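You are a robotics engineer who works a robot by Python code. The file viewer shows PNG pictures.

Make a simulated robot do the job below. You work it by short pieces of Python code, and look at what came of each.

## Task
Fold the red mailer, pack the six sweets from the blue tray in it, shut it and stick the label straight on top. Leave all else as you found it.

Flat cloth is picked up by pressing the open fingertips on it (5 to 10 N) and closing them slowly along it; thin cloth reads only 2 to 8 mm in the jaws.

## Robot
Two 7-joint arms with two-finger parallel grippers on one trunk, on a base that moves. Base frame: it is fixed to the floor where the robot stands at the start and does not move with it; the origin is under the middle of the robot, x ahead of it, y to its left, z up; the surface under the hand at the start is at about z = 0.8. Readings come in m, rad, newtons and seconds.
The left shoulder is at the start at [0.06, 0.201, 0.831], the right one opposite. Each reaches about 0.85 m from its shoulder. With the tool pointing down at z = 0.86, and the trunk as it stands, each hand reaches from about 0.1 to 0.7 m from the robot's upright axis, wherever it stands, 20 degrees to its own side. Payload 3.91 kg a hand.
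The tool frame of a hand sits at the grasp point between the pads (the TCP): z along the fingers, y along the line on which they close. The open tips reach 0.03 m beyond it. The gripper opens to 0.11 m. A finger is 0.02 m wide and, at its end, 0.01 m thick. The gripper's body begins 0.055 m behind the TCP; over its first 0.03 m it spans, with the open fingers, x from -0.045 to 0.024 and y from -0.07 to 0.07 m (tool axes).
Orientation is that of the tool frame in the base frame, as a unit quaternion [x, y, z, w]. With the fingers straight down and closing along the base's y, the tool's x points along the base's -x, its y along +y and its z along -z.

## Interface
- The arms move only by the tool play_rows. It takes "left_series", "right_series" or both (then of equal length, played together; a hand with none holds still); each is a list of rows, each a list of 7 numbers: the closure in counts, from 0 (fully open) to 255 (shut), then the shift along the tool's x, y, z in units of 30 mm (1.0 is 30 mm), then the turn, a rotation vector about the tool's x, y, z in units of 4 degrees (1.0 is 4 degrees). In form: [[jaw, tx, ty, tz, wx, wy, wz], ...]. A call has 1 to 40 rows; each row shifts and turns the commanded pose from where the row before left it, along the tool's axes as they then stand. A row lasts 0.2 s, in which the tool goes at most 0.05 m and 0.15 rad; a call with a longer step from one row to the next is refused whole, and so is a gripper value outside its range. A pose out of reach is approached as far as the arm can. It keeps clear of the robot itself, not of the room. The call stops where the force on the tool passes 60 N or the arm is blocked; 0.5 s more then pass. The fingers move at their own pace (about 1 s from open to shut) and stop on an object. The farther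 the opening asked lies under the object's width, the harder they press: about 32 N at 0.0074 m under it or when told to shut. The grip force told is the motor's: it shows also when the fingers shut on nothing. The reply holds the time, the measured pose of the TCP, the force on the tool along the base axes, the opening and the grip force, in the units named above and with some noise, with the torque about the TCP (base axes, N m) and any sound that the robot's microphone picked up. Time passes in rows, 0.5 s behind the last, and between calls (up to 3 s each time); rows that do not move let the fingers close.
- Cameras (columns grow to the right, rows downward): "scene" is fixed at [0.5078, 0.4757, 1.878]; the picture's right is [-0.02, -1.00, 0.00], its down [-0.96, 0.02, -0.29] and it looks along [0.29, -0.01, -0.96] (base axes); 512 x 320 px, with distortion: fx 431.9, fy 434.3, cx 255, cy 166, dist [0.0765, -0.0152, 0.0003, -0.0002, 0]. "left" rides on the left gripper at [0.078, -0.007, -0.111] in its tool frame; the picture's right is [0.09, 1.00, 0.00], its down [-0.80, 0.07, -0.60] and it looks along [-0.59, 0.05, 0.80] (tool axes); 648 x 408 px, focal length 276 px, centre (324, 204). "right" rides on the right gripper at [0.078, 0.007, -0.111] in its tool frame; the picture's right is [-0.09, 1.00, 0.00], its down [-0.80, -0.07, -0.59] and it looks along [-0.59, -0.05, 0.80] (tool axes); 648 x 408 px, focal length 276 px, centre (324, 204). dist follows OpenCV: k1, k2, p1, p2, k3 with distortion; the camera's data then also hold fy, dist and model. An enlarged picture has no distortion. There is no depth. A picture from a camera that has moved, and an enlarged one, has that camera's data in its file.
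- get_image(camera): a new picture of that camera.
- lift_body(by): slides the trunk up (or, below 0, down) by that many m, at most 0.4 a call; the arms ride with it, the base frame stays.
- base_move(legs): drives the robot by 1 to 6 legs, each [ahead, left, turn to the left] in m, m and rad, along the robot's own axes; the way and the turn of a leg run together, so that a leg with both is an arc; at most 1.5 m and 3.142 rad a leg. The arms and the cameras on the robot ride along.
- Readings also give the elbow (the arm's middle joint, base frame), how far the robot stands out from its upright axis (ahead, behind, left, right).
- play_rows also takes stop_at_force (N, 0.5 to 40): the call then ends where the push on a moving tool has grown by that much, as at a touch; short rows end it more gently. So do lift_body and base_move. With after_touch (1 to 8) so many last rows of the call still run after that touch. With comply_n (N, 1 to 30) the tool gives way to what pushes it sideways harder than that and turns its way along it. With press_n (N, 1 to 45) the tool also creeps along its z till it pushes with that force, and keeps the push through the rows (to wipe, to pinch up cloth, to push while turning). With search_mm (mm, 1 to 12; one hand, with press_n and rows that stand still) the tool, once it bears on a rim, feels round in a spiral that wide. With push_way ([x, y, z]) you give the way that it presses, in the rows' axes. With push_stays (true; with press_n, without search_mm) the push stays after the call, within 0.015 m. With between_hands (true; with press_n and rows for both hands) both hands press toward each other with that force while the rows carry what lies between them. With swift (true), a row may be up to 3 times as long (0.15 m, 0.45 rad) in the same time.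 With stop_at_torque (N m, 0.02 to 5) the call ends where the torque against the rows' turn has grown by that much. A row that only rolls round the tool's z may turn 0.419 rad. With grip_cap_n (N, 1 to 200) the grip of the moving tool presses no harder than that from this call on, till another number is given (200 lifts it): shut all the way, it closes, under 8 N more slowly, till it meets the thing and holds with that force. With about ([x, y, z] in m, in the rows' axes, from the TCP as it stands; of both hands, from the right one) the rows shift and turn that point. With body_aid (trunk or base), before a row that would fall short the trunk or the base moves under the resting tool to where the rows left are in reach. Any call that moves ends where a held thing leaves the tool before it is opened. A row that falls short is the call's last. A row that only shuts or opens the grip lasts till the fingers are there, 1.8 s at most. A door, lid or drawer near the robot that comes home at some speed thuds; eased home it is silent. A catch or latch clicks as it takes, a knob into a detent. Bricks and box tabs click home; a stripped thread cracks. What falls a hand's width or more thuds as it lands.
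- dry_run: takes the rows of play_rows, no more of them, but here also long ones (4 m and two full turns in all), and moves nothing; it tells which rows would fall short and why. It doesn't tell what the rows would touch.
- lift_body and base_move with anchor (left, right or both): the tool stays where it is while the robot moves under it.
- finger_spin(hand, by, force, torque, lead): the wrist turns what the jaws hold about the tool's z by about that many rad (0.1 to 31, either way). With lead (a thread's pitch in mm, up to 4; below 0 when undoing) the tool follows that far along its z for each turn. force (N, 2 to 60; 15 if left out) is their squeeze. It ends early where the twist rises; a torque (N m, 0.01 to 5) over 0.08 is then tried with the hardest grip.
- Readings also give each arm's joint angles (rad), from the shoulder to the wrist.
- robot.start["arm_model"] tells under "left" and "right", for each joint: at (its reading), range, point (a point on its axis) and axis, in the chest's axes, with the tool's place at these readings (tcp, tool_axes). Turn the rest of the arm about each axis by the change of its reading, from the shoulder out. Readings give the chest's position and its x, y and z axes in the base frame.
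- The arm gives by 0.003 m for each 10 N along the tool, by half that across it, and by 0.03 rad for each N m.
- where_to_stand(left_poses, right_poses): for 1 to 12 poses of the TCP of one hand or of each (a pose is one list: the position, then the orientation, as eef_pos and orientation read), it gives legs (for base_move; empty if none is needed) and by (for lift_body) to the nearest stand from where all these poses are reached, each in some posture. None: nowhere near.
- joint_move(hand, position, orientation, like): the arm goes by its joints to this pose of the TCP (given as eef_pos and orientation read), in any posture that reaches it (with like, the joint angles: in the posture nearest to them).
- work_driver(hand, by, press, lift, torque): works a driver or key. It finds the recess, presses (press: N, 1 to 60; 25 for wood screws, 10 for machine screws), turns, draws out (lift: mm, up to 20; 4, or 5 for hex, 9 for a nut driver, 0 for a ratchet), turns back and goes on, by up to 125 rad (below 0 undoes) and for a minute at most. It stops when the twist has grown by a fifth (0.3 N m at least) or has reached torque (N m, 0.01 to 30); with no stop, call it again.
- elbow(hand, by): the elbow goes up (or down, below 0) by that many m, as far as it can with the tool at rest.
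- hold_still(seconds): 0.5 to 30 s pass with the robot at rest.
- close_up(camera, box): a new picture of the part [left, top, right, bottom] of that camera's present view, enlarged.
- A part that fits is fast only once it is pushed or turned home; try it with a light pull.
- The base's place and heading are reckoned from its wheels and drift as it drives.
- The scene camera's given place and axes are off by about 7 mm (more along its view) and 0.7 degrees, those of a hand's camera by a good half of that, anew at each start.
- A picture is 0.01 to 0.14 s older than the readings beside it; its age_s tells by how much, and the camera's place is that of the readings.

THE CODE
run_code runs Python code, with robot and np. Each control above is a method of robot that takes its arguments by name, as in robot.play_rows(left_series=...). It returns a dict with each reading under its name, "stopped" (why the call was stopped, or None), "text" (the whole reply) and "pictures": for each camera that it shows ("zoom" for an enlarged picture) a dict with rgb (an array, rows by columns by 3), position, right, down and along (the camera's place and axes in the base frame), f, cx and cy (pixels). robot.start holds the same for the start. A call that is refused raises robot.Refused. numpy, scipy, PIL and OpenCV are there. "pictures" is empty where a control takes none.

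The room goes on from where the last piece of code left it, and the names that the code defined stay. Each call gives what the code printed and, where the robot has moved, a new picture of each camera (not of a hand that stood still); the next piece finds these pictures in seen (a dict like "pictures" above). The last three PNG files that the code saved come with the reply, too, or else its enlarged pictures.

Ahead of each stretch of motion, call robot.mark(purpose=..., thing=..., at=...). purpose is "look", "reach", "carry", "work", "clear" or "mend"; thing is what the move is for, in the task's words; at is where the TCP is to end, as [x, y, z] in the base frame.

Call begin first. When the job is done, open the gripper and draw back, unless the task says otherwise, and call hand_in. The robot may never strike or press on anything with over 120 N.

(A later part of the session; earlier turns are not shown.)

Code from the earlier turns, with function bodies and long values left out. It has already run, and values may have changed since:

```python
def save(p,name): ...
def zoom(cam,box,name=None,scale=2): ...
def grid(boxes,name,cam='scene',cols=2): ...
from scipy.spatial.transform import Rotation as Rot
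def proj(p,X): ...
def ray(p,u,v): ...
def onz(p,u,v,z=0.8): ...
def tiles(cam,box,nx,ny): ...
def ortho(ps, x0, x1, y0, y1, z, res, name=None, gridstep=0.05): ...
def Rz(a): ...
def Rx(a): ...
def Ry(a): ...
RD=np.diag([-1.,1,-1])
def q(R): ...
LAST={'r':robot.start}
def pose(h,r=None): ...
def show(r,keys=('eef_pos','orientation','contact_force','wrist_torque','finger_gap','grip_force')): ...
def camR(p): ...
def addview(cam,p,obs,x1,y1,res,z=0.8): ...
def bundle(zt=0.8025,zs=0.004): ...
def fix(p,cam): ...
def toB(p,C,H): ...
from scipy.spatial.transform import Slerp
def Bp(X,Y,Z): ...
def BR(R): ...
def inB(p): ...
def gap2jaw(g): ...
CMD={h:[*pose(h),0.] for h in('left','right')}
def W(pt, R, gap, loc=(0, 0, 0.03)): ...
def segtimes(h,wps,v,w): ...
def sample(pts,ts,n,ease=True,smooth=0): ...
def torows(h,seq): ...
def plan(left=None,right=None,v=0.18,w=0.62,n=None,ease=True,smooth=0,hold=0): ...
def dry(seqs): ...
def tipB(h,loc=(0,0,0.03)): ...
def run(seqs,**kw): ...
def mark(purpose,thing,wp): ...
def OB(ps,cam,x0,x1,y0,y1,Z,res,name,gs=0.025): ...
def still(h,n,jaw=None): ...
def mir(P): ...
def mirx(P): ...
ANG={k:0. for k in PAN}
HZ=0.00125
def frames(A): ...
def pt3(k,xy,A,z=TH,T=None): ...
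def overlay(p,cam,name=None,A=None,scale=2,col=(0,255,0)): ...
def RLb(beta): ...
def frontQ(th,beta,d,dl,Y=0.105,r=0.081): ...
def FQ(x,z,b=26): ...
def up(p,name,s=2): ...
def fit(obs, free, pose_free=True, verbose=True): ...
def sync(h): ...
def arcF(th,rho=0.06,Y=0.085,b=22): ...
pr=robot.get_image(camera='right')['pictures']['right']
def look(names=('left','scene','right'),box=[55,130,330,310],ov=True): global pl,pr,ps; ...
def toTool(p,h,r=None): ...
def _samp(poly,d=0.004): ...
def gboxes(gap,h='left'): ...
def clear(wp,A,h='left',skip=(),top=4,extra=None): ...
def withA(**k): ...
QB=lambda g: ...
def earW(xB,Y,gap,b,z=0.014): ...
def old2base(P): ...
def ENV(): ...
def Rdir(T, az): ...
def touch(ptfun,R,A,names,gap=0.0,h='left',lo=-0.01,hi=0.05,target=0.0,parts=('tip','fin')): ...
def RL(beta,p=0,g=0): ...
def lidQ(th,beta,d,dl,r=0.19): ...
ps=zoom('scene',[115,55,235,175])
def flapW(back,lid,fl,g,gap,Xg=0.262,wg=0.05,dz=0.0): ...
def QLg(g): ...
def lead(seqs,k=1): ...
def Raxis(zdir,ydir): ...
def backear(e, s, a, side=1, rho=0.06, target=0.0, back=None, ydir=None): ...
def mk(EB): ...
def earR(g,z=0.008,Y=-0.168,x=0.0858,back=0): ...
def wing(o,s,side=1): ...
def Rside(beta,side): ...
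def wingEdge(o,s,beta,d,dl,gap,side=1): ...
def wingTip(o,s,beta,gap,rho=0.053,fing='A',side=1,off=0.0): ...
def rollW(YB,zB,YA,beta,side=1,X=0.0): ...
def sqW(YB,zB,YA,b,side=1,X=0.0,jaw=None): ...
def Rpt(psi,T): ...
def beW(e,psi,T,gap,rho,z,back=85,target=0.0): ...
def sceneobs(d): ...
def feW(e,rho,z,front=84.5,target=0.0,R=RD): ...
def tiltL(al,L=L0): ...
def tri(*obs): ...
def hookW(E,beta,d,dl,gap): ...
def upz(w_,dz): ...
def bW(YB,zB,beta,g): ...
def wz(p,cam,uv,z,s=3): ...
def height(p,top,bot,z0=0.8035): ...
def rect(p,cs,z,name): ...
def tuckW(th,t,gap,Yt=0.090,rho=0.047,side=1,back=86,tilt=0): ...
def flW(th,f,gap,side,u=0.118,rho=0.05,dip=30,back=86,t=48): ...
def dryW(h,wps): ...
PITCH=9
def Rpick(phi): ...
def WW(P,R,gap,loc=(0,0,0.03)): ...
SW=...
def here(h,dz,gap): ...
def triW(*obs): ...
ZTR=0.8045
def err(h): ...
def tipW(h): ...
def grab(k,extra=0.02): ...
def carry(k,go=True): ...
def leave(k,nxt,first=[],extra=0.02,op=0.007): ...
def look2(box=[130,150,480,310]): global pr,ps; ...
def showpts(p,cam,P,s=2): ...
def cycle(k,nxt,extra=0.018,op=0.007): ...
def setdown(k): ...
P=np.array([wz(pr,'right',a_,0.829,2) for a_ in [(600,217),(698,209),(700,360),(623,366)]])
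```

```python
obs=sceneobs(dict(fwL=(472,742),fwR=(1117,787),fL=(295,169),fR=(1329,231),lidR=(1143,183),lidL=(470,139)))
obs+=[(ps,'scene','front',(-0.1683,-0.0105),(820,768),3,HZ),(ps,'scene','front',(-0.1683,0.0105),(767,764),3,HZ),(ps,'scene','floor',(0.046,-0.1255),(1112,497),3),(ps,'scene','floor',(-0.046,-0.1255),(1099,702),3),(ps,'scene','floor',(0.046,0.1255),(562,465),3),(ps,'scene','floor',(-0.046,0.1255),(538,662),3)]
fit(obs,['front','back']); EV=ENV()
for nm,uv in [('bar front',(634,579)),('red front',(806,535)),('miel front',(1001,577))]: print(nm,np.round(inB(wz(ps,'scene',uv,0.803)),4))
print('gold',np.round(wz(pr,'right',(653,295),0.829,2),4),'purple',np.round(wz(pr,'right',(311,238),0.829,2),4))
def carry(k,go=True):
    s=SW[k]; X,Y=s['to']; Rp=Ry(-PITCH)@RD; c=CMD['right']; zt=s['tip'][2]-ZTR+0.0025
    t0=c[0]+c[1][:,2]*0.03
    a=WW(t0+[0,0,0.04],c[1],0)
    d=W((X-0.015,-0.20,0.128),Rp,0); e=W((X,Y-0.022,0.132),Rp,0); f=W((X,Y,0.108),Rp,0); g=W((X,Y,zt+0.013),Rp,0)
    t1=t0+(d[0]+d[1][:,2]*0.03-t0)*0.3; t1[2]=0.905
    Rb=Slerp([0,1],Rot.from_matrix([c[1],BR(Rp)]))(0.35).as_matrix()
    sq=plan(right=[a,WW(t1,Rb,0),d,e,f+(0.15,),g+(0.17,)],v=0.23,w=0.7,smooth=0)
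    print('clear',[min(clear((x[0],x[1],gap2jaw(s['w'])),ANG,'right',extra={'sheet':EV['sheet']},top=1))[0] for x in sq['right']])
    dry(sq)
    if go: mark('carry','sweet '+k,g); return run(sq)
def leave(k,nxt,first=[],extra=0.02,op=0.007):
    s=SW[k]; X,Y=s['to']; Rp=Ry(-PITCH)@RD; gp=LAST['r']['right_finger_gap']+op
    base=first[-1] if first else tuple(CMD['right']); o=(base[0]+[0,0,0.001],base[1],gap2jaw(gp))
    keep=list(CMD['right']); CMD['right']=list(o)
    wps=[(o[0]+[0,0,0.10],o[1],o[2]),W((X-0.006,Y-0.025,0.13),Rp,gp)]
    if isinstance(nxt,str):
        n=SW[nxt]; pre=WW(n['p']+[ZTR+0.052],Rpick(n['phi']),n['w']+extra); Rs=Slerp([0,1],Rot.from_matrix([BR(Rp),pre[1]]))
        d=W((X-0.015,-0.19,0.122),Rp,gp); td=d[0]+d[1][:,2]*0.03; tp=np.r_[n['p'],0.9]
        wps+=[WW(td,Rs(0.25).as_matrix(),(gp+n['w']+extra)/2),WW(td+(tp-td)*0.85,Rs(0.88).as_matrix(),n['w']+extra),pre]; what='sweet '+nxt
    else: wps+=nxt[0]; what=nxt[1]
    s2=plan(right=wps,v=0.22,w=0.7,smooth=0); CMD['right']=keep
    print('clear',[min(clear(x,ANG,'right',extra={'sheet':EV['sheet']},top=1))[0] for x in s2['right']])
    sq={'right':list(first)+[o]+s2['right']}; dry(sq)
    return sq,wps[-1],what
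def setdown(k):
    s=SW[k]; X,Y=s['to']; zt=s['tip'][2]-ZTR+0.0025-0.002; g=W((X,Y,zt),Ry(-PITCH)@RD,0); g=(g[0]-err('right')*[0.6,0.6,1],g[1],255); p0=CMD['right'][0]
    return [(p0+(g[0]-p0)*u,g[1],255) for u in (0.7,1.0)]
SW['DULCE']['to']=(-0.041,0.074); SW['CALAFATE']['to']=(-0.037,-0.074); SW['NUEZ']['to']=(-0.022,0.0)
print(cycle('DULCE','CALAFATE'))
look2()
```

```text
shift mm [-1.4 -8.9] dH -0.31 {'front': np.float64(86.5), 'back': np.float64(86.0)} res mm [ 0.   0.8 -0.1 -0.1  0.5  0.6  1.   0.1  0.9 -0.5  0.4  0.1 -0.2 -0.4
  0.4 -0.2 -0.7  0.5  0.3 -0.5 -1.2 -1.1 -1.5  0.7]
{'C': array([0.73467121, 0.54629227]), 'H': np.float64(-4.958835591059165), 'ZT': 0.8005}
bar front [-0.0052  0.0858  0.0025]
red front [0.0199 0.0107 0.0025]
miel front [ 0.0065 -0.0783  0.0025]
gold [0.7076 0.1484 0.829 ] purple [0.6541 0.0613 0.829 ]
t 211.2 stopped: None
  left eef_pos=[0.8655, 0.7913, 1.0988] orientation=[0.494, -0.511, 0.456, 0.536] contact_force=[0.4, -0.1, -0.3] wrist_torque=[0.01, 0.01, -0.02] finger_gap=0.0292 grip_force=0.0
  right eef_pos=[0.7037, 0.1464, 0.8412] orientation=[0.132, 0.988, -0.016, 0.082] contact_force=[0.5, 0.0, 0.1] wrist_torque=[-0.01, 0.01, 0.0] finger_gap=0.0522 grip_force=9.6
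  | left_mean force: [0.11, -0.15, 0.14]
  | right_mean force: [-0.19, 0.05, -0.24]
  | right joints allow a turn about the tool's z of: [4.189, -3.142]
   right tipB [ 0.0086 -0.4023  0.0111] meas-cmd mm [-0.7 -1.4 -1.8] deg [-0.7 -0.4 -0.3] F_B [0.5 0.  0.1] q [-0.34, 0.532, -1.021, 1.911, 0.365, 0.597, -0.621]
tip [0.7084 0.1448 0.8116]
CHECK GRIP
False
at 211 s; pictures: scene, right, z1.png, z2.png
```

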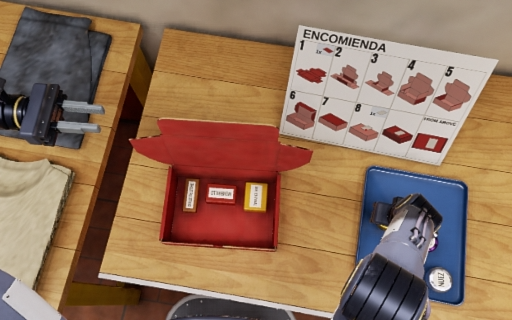

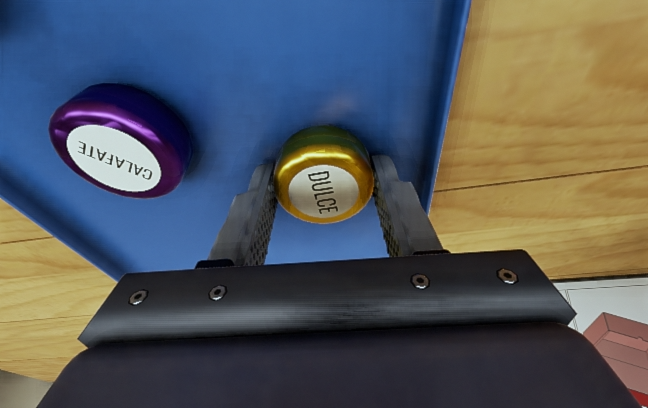

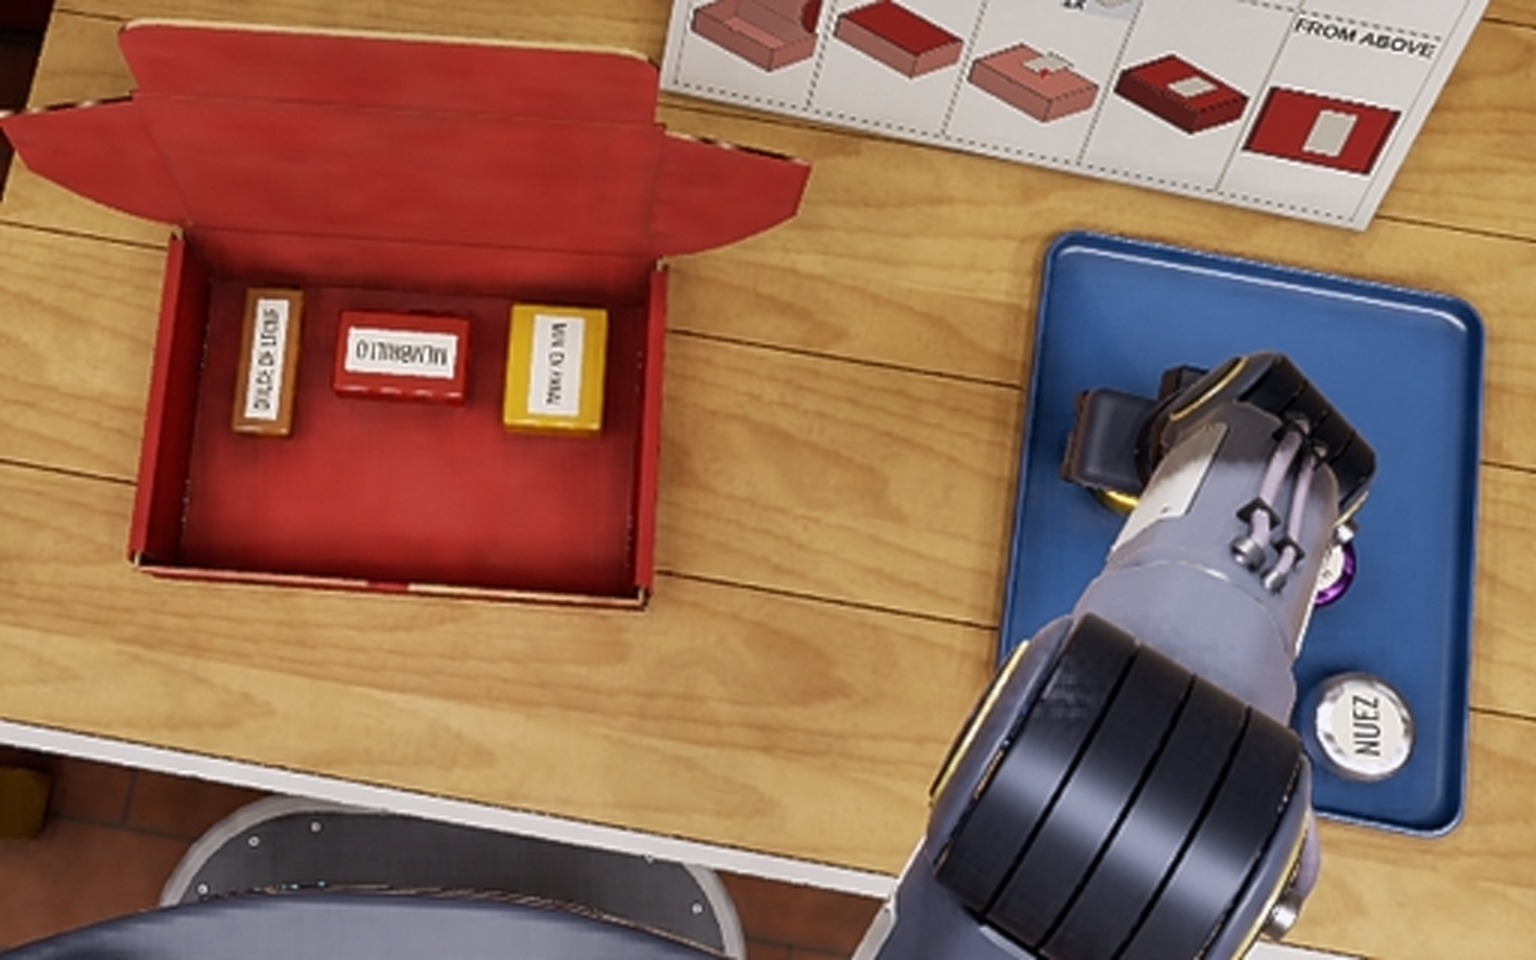

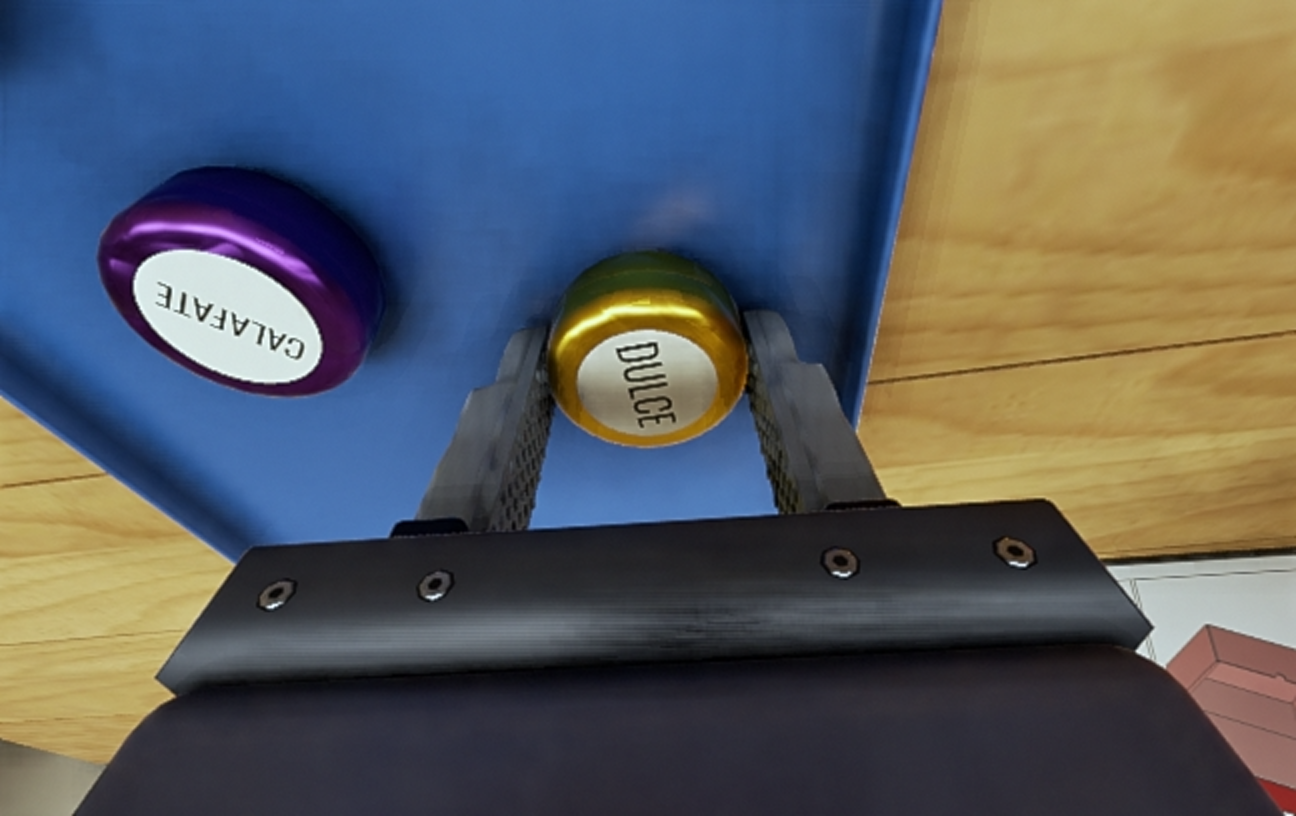

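```python
for k in('DULCE','CALAFATE','NUEZ'): SW[k]['w']=0.0535
def rest_of(k,nxt,extra=0.02,op=0.009):
    r=carry(k)
    if r['stopped'] or abs(r['right_finger_gap']-SW[k]['w'])>0.005 or np.linalg.norm(r['right_contact_force'])>3.5: print('CHECK CARRY'); return False
    sq={'right':setdown(k)}; r=run(sq)
    if r['right_contact_force'][2]>14: print('CHECK SET'); return False
    if nxt is None: return True
    sq,end,what=leave(k,nxt,extra=extra,op=op); mark('reach',what,end); r=run(sq); return True
SW['CALAFATE']['p']=[0.654,0.0605]
print(rest_of('DULCE','CALAFATE'))
look2()
```

```text
clear [34.4, 69.7, 98.8, 109.3, 94.0, 60.0, 41.9, 46.7, 44.5, 59.1, 61.3, 56.3, 26.6, 13.2, 9.7, 9.7]
dry(16 rows): every row is in reach
t 215.0 stopped: None
  left eef_pos=[0.864, 0.7935, 1.0989] orientation=[0.495, -0.51, 0.456, 0.536] contact_force=[-0.5, 0.4, -0.1] wrist_torque=[0.0, 0.01, -0.01] finger_gap=0.0292 grip_force=0.0
  right eef_pos=[0.6964, 0.6242, 0.8466] orientation=[0.043, 0.996, -0.008, 0.082] contact_force=[-0.4, 0.5, 0.4] wrist_torque=[0.0, 0.0, 0.01] finger_gap=0.0522 grip_force=9.5
  | right joints allow a turn about the tool's z of: [2.967, -4.538]
   right tipB [-0.0399  0.074   0.0165] meas-cmd mm [ 0.9  0.2 -6.1] deg [-0.5 -0.4 -0. ] F_B [-0.4  0.5  0.4] q [-1.433, 1.066, -0.913, 1.791, 0.581, 0.778, 0.339]
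t 216.2 stopped: None
  left eef_pos=[0.864, 0.7936, 1.0988] orientation=[0.495, -0.51, 0.456, 0.536] contact_force=[0.1, -0.1, 0.5] wrist_torque=[0.0, -0.01, 0.03] finger_gap=0.0292 grip_force=0.0
  right eef_pos=[0.6966, 0.6233, 0.8399] orientation=[0.044, 0.996, -0.008, 0.082] contact_force=[-0.5, -0.1, 3.6] wrist_torque=[0.03, -0.01, -0.02] finger_gap=0.0522 grip_force=9.4
  | right joints allow a turn about the tool's z of: [2.967, -4.538]
   right tipB [-0.0397  0.0732  0.0098] meas-cmd mm [ 1.6 -0.5 -4. ] deg [-0.5 -0.4 -0.1] F_B [-0.5 -0.1  3.6] q [-1.422, 1.077, -0.899, 1.792, 0.588, 0.761, 0.335]
clear [6.0, 12.0, 37.6, 56.9, 54.6, 48.1, 38.4, 40.2, 36.9, 61.4, 98.7, 111.1, 107.9, 104.7, 101.2, 70.1, 54.6]
dry(18 rows): every row is in reach
t 221.3 stopped: None
  left eef_pos=[0.8648, 0.7924, 1.099] orientation=[0.494, -0.511, 0.456, 0.536] contact_force=[0.1, 0.1, 0.6] wrist_torque=[0.02, 0.02, 0.02] finger_gap=0.0292 grip_force=0.1
  right eef_pos=[0.6478, 0.0624, 0.8854] orientation=[0.129, 0.988, -0.012, 0.083] contact_force=[-0.1, -0.1, 0.3] wrist_torque=[-0.02, -0.03, 0.0] finger_gap=0.0735 grip_force=0.0
  | right joints allow a turn about the tool's z of: [4.538, -2.618]
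   right tipB [-0.0398 -0.4905  0.0553] meas-cmd mm [-1.7  0.7 -0.7] deg [-0.3 -0.6  0.1] F_B [-0.1 -0.1  0.3] q [-0.192, 0.356, -1.091, 1.824, 0.26, 0.757, -0.789]
True
at 221 s; pictures: scene, right, z1.png, z2.png
```

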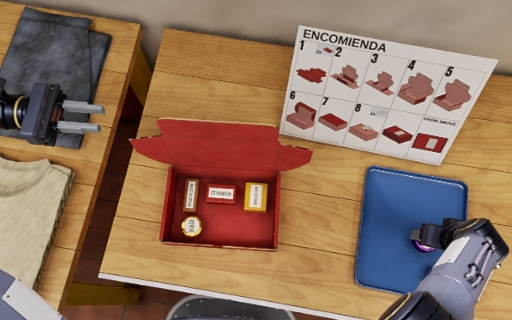

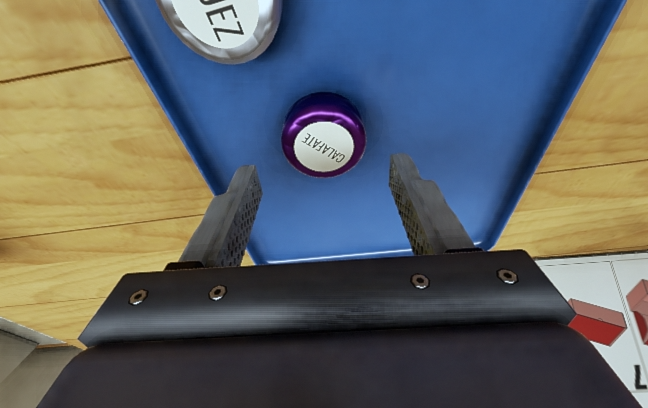

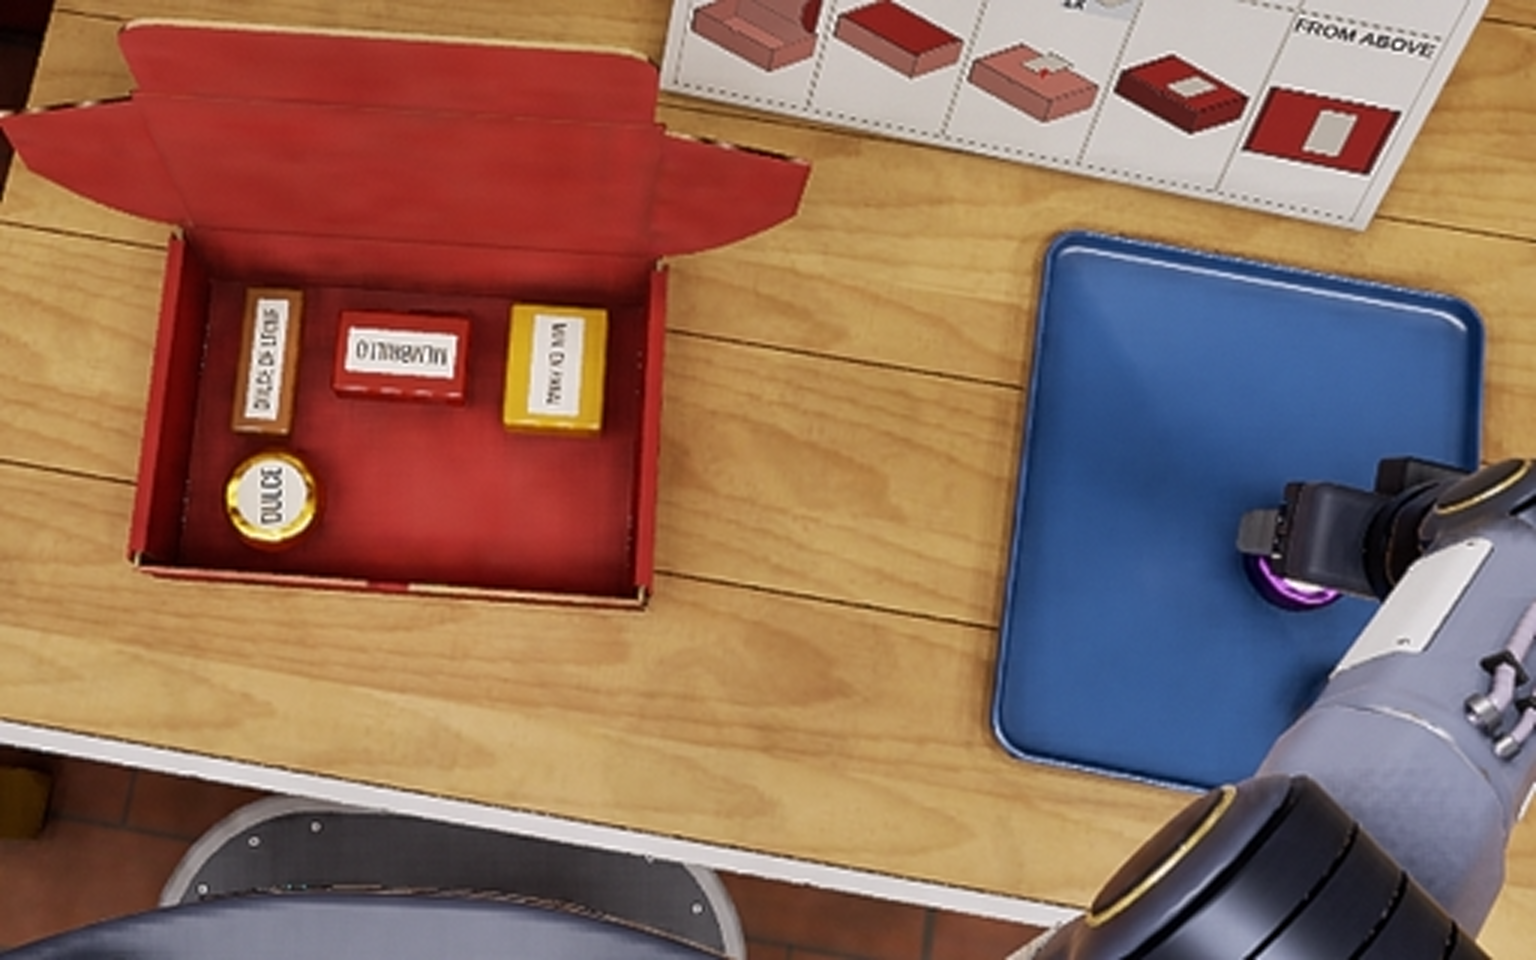

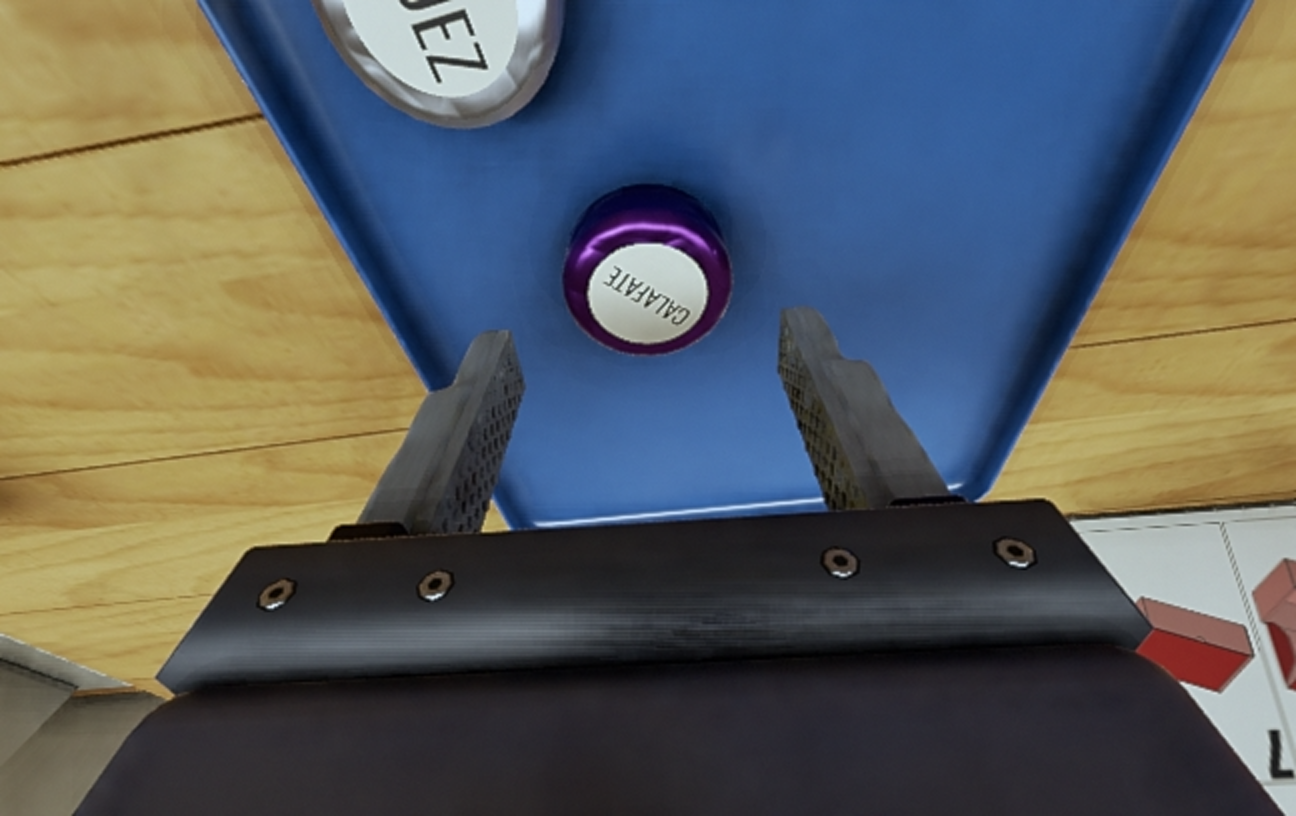

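```python
SW['CALAFATE']['to']=(-0.034,-0.073); SW['NUEZ']['to']=(-0.026,0.0); SW['NUEZ']['p']=[0.564,0.0408]
print(cycle('CALAFATE','NUEZ',extra=0.02,op=0.009))
look2()
```

```text
t 224.9 stopped: None
  left eef_pos=[0.8648, 0.7924, 1.0991] orientation=[0.494, -0.511, 0.455, 0.536] contact_force=[0.0, -0.4, 0.6] wrist_torque=[0.01, -0.03, 0.0] finger_gap=0.0292 grip_force=0.0
  right eef_pos=[0.6506, 0.0592, 0.8403] orientation=[0.133, 0.988, -0.012, 0.081] contact_force=[0.7, 0.4, -0.2] wrist_torque=[-0.01, 0.02, 0.01] finger_gap=0.0526 grip_force=9.8
  | left_mean force: [-0.04, 0.34, 0.11]
  | right_mean force: [0.05, 0.05, 0.05]
  | right joints allow a turn about the tool's z of: [4.538, -2.618]
   right tipB [-0.0368 -0.4935  0.0102] meas-cmd mm [-0.5 -1.8 -1.6] deg [-0.2 -0.3 -0.3] F_B [ 0.7  0.5 -0.2] q [-0.033, 0.447, -0.962, 1.847, 0.372, 0.651, -0.881]
tip [0.6553 0.0578 0.8107]
clear [32.5, 64.0, 86.9, 104.6, 109.7, 114.7, 94.2, 59.3, 42.5, 48.6, 39.8, 24.3, 12.5, 10.7, 10.7]
dry(15 rows): every row is in reach
t 229.3 stopped: None
  left eef_pos=[0.8648, 0.7929, 1.0987] orientation=[0.493, -0.511, 0.455, 0.537] contact_force=[0.1, 0.4, 0.6] wrist_torque=[-0.02, -0.02, 0.0] finger_gap=0.0292 grip_force=0.0
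  right eef_pos=[0.6899, 0.4758, 0.8479] orientation=[0.044, 0.996, -0.008, 0.083] contact_force=[-0.1, 0.1, -1.4] wrist_torque=[-0.02, 0.0, -0.01] finger_gap=0.0526 grip_force=9.8
  | right joints allow a turn about the tool's z of: [3.491, -4.363]
   right tipB [-0.0335 -0.0744  0.0178] meas-cmd mm [ 0.1 -1.1 -3.9] deg [-0.5 -0.5 -0.1] F_B [-0.1  0.1 -1.4] q [-1.061, 0.651, -0.707, 2.1, 0.012, 0.522, 0.454]
t 229.9 stopped: None
  left eef_pos=[0.8644, 0.7929, 1.099] orientation=[0.494, -0.51, 0.456, 0.536] contact_force=[0.8, 0.1, -0.6] wrist_torque=[-0.01, 0.03, 0.0] finger_gap=0.0292 grip_force=0.0
  right eef_pos=[0.6901, 0.4776, 0.8377] orientation=[0.044, 0.995, -0.008, 0.085] contact_force=[-0.9, -0.4, 8.2] wrist_torque=[0.0, 0.04, -0.01] finger_gap=0.0526 grip_force=9.2
  | right joints allow a turn about the tool's z of: [3.491, -4.363]
   right tipB [-0.0334 -0.0726  0.0076] meas-cmd mm [ 0.3  0.  -3.1] deg [-0.6 -0.7 -0.1] F_B [-0.9 -0.5  8.2] q [-1.042, 0.675, -0.689, 2.105, 0.021, 0.489, 0.45]
clear [7.3, 11.8, 29.4, 43.1, 39.5, 38.4, 63.8, 99.1, 112.1, 109.3, 106.5, 103.8, 96.9, 68.7, 54.6]
dry(16 rows): every row is in reach
t 234.5 stopped: None
  left eef_pos=[0.8644, 0.7924, 1.0987] orientation=[0.494, -0.511, 0.456, 0.536] contact_force=[0.1, -0.1, -0.6] wrist_torque=[0.01, -0.01, -0.02] finger_gap=0.0292 grip_force=0.0
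  right eef_pos=[0.5577, 0.0416, 0.8831] orientation=[0.089, 0.993, -0.012, 0.082] contact_force=[0.2, -0.2, -0.4] wrist_torque=[-0.03, 0.02, 0.03] finger_gap=0.0725 grip_force=0.0
  | right joints allow a turn about the tool's z of: [3.665, -3.142]
   right tipB [-0.1278 -0.5188  0.053 ] meas-cmd mm [-1.7 -0.  -3. ] deg [-0.6 -0.4 -0.3] F_B [ 0.2 -0.2 -0.4] q [-0.976, -0.654, -1.428, 1.948, -1.019, 1.117, -0.044]
True
at 235 s; pictures: scene, right, z1.png, z2.png
```

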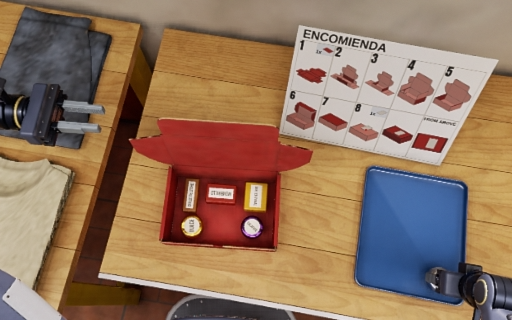

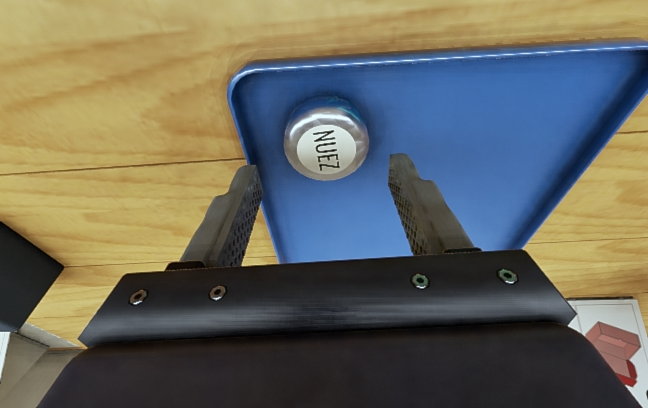

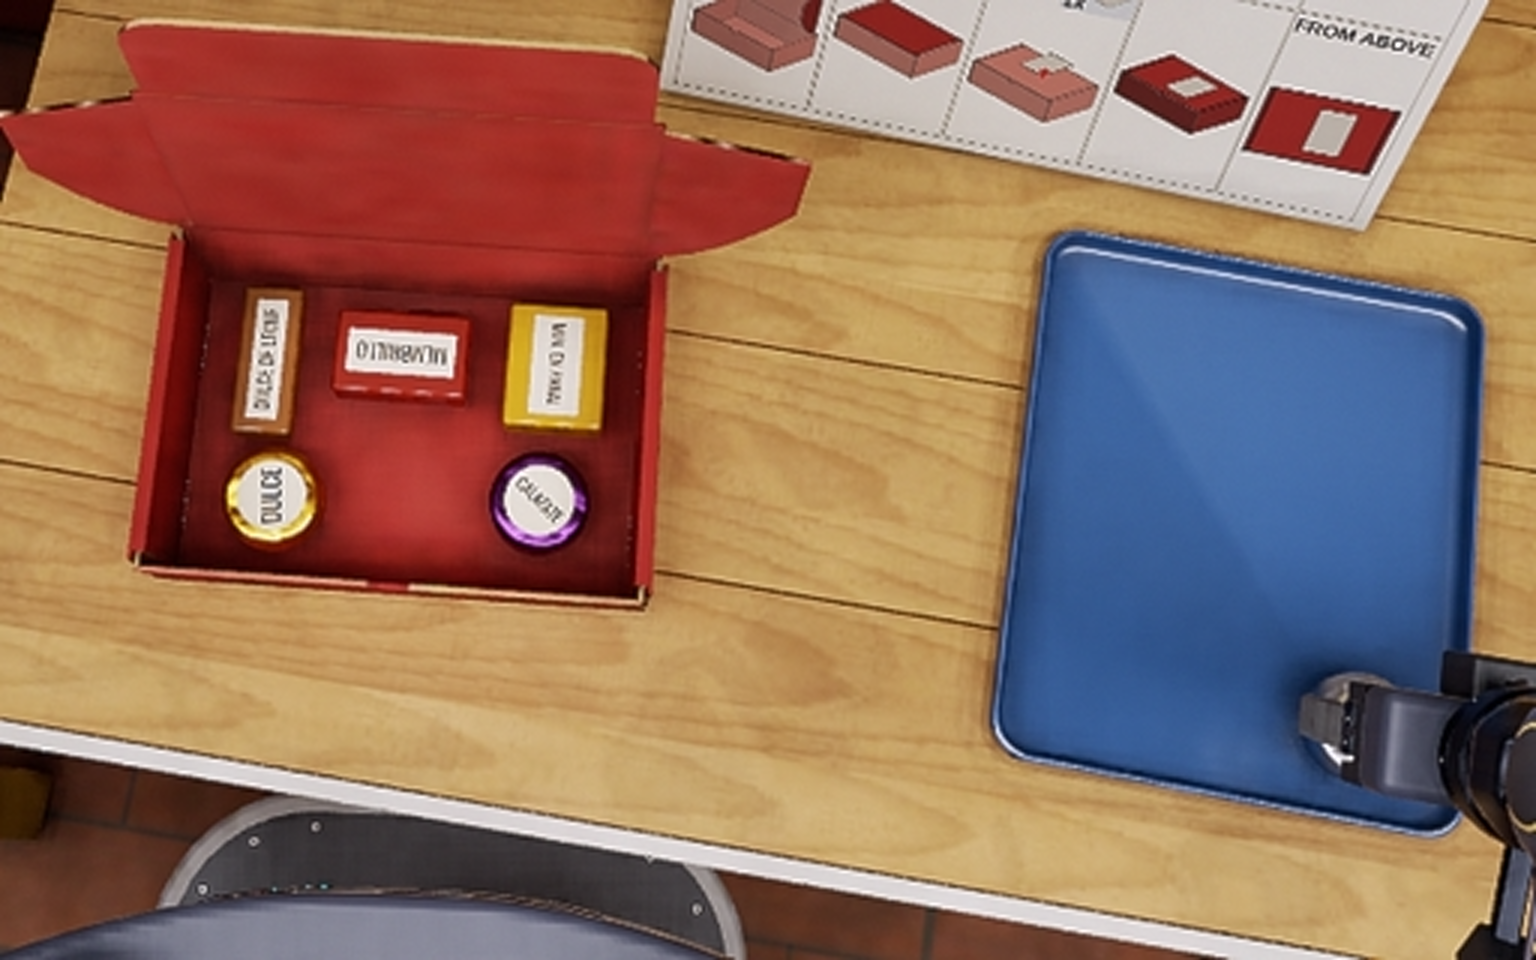

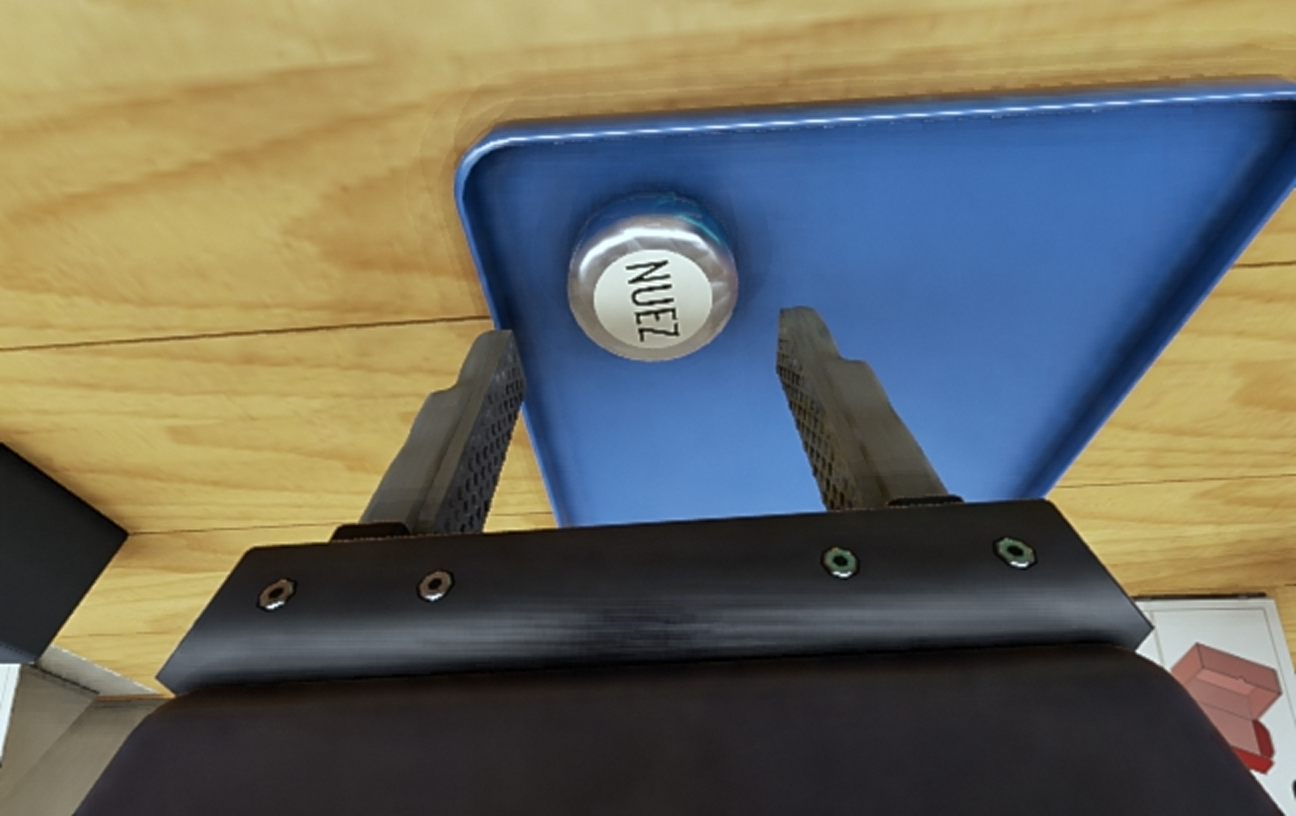

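```python
print(cycle('NUEZ',None,extra=0.018))
look(box=[75,110,350,280],ov=True)
```

```text
t 237.7 stopped: None
  left eef_pos=[0.8644, 0.7926, 1.0986] orientation=[0.494, -0.511, 0.457, 0.535] contact_force=[0.1, -0.4, -0.4] wrist_torque=[-0.01, 0.01, 0.01] finger_gap=0.0292 grip_force=0.1
  right eef_pos=[0.5596, 0.0424, 0.8422] orientation=[0.089, 0.992, -0.009, 0.086] contact_force=[0.6, 0.6, 2.5] wrist_torque=[-0.03, -0.03, 0.04] finger_gap=0.0518 grip_force=9.2
  | left_mean force: [0.23, -0.21, -0.02]
  | right_mean force: [0.58, 0.57, 1.88]
  | right joints allow a turn about the tool's z of: [3.491, -3.142]
   right tipB [-0.1257 -0.5177  0.0121] meas-cmd mm [-1.5  0.8 -2. ] deg [-0.3 -0.9 -0.3] F_B [0.5 0.6 2.5] q [-1.051, -0.705, -1.559, 1.981, -1.115, 1.033, 0.005]
tip [0.5647 0.0414 0.8126]
clear [35.3, 65.4, 86.0, 103.9, 108.5, 113.1, 117.6, 78.9, 49.1, 42.6, 43.5, 53.1, 72.5, 61.1, 51.7, 36.5, 19.7]
dry(17 rows): every row is in reach
t 242.5 stopped: None
  left eef_pos=[0.8649, 0.7935, 1.0986] orientation=[0.493, -0.511, 0.456, 0.537] contact_force=[0.8, -0.3, -1.0] wrist_torque=[0.0, 0.02, 0.02] finger_gap=0.0292 grip_force=0.1
  right eef_pos=[0.7051, 0.5504, 0.8477] orientation=[0.044, 0.996, -0.009, 0.081] contact_force=[0.6, 0.1, -1.2] wrist_torque=[0.0, 0.01, -0.01] finger_gap=0.0518 grip_force=9.2
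  | right joints allow a turn about the tool's z of: [3.316, -4.363]
   right tipB [-0.025   0.0012  0.0176] meas-cmd mm [ 1.   1.5 -6.1] deg [-0.6 -0.3 -0.1] F_B [ 0.6  0.2 -1.2] q [-1.183, 0.82, -0.71, 1.929, 0.183, 0.621, 0.478]
t 243.2 stopped: None
  left eef_pos=[0.8645, 0.7936, 1.0989] orientation=[0.493, -0.511, 0.455, 0.537] contact_force=[0.2, -0.6, 0.9] wrist_torque=[-0.04, 0.0, 0.02] finger_gap=0.0292 grip_force=0.0
  right eef_pos=[0.7038, 0.5484, 0.8425] orientation=[0.044, 0.996, -0.008, 0.082] contact_force=[-1.3, 0.8, 5.9] wrist_torque=[-0.01, 0.0, -0.02] finger_gap=0.0518 grip_force=9.4
  | right joints allow a turn about the tool's z of: [3.316, -4.538]
   right tipB [-0.026  -0.0008  0.0124] meas-cmd mm [ 0.3  0.3 -2.4] deg [-0.5 -0.4 -0.1] F_B [-1.4  0.7  5.9] q [-1.173, 0.831, -0.7, 1.937, 0.187, 0.597, 0.475]
True
at 243 s; pictures: scene, right, z1.png, z2.png, z3.png
```

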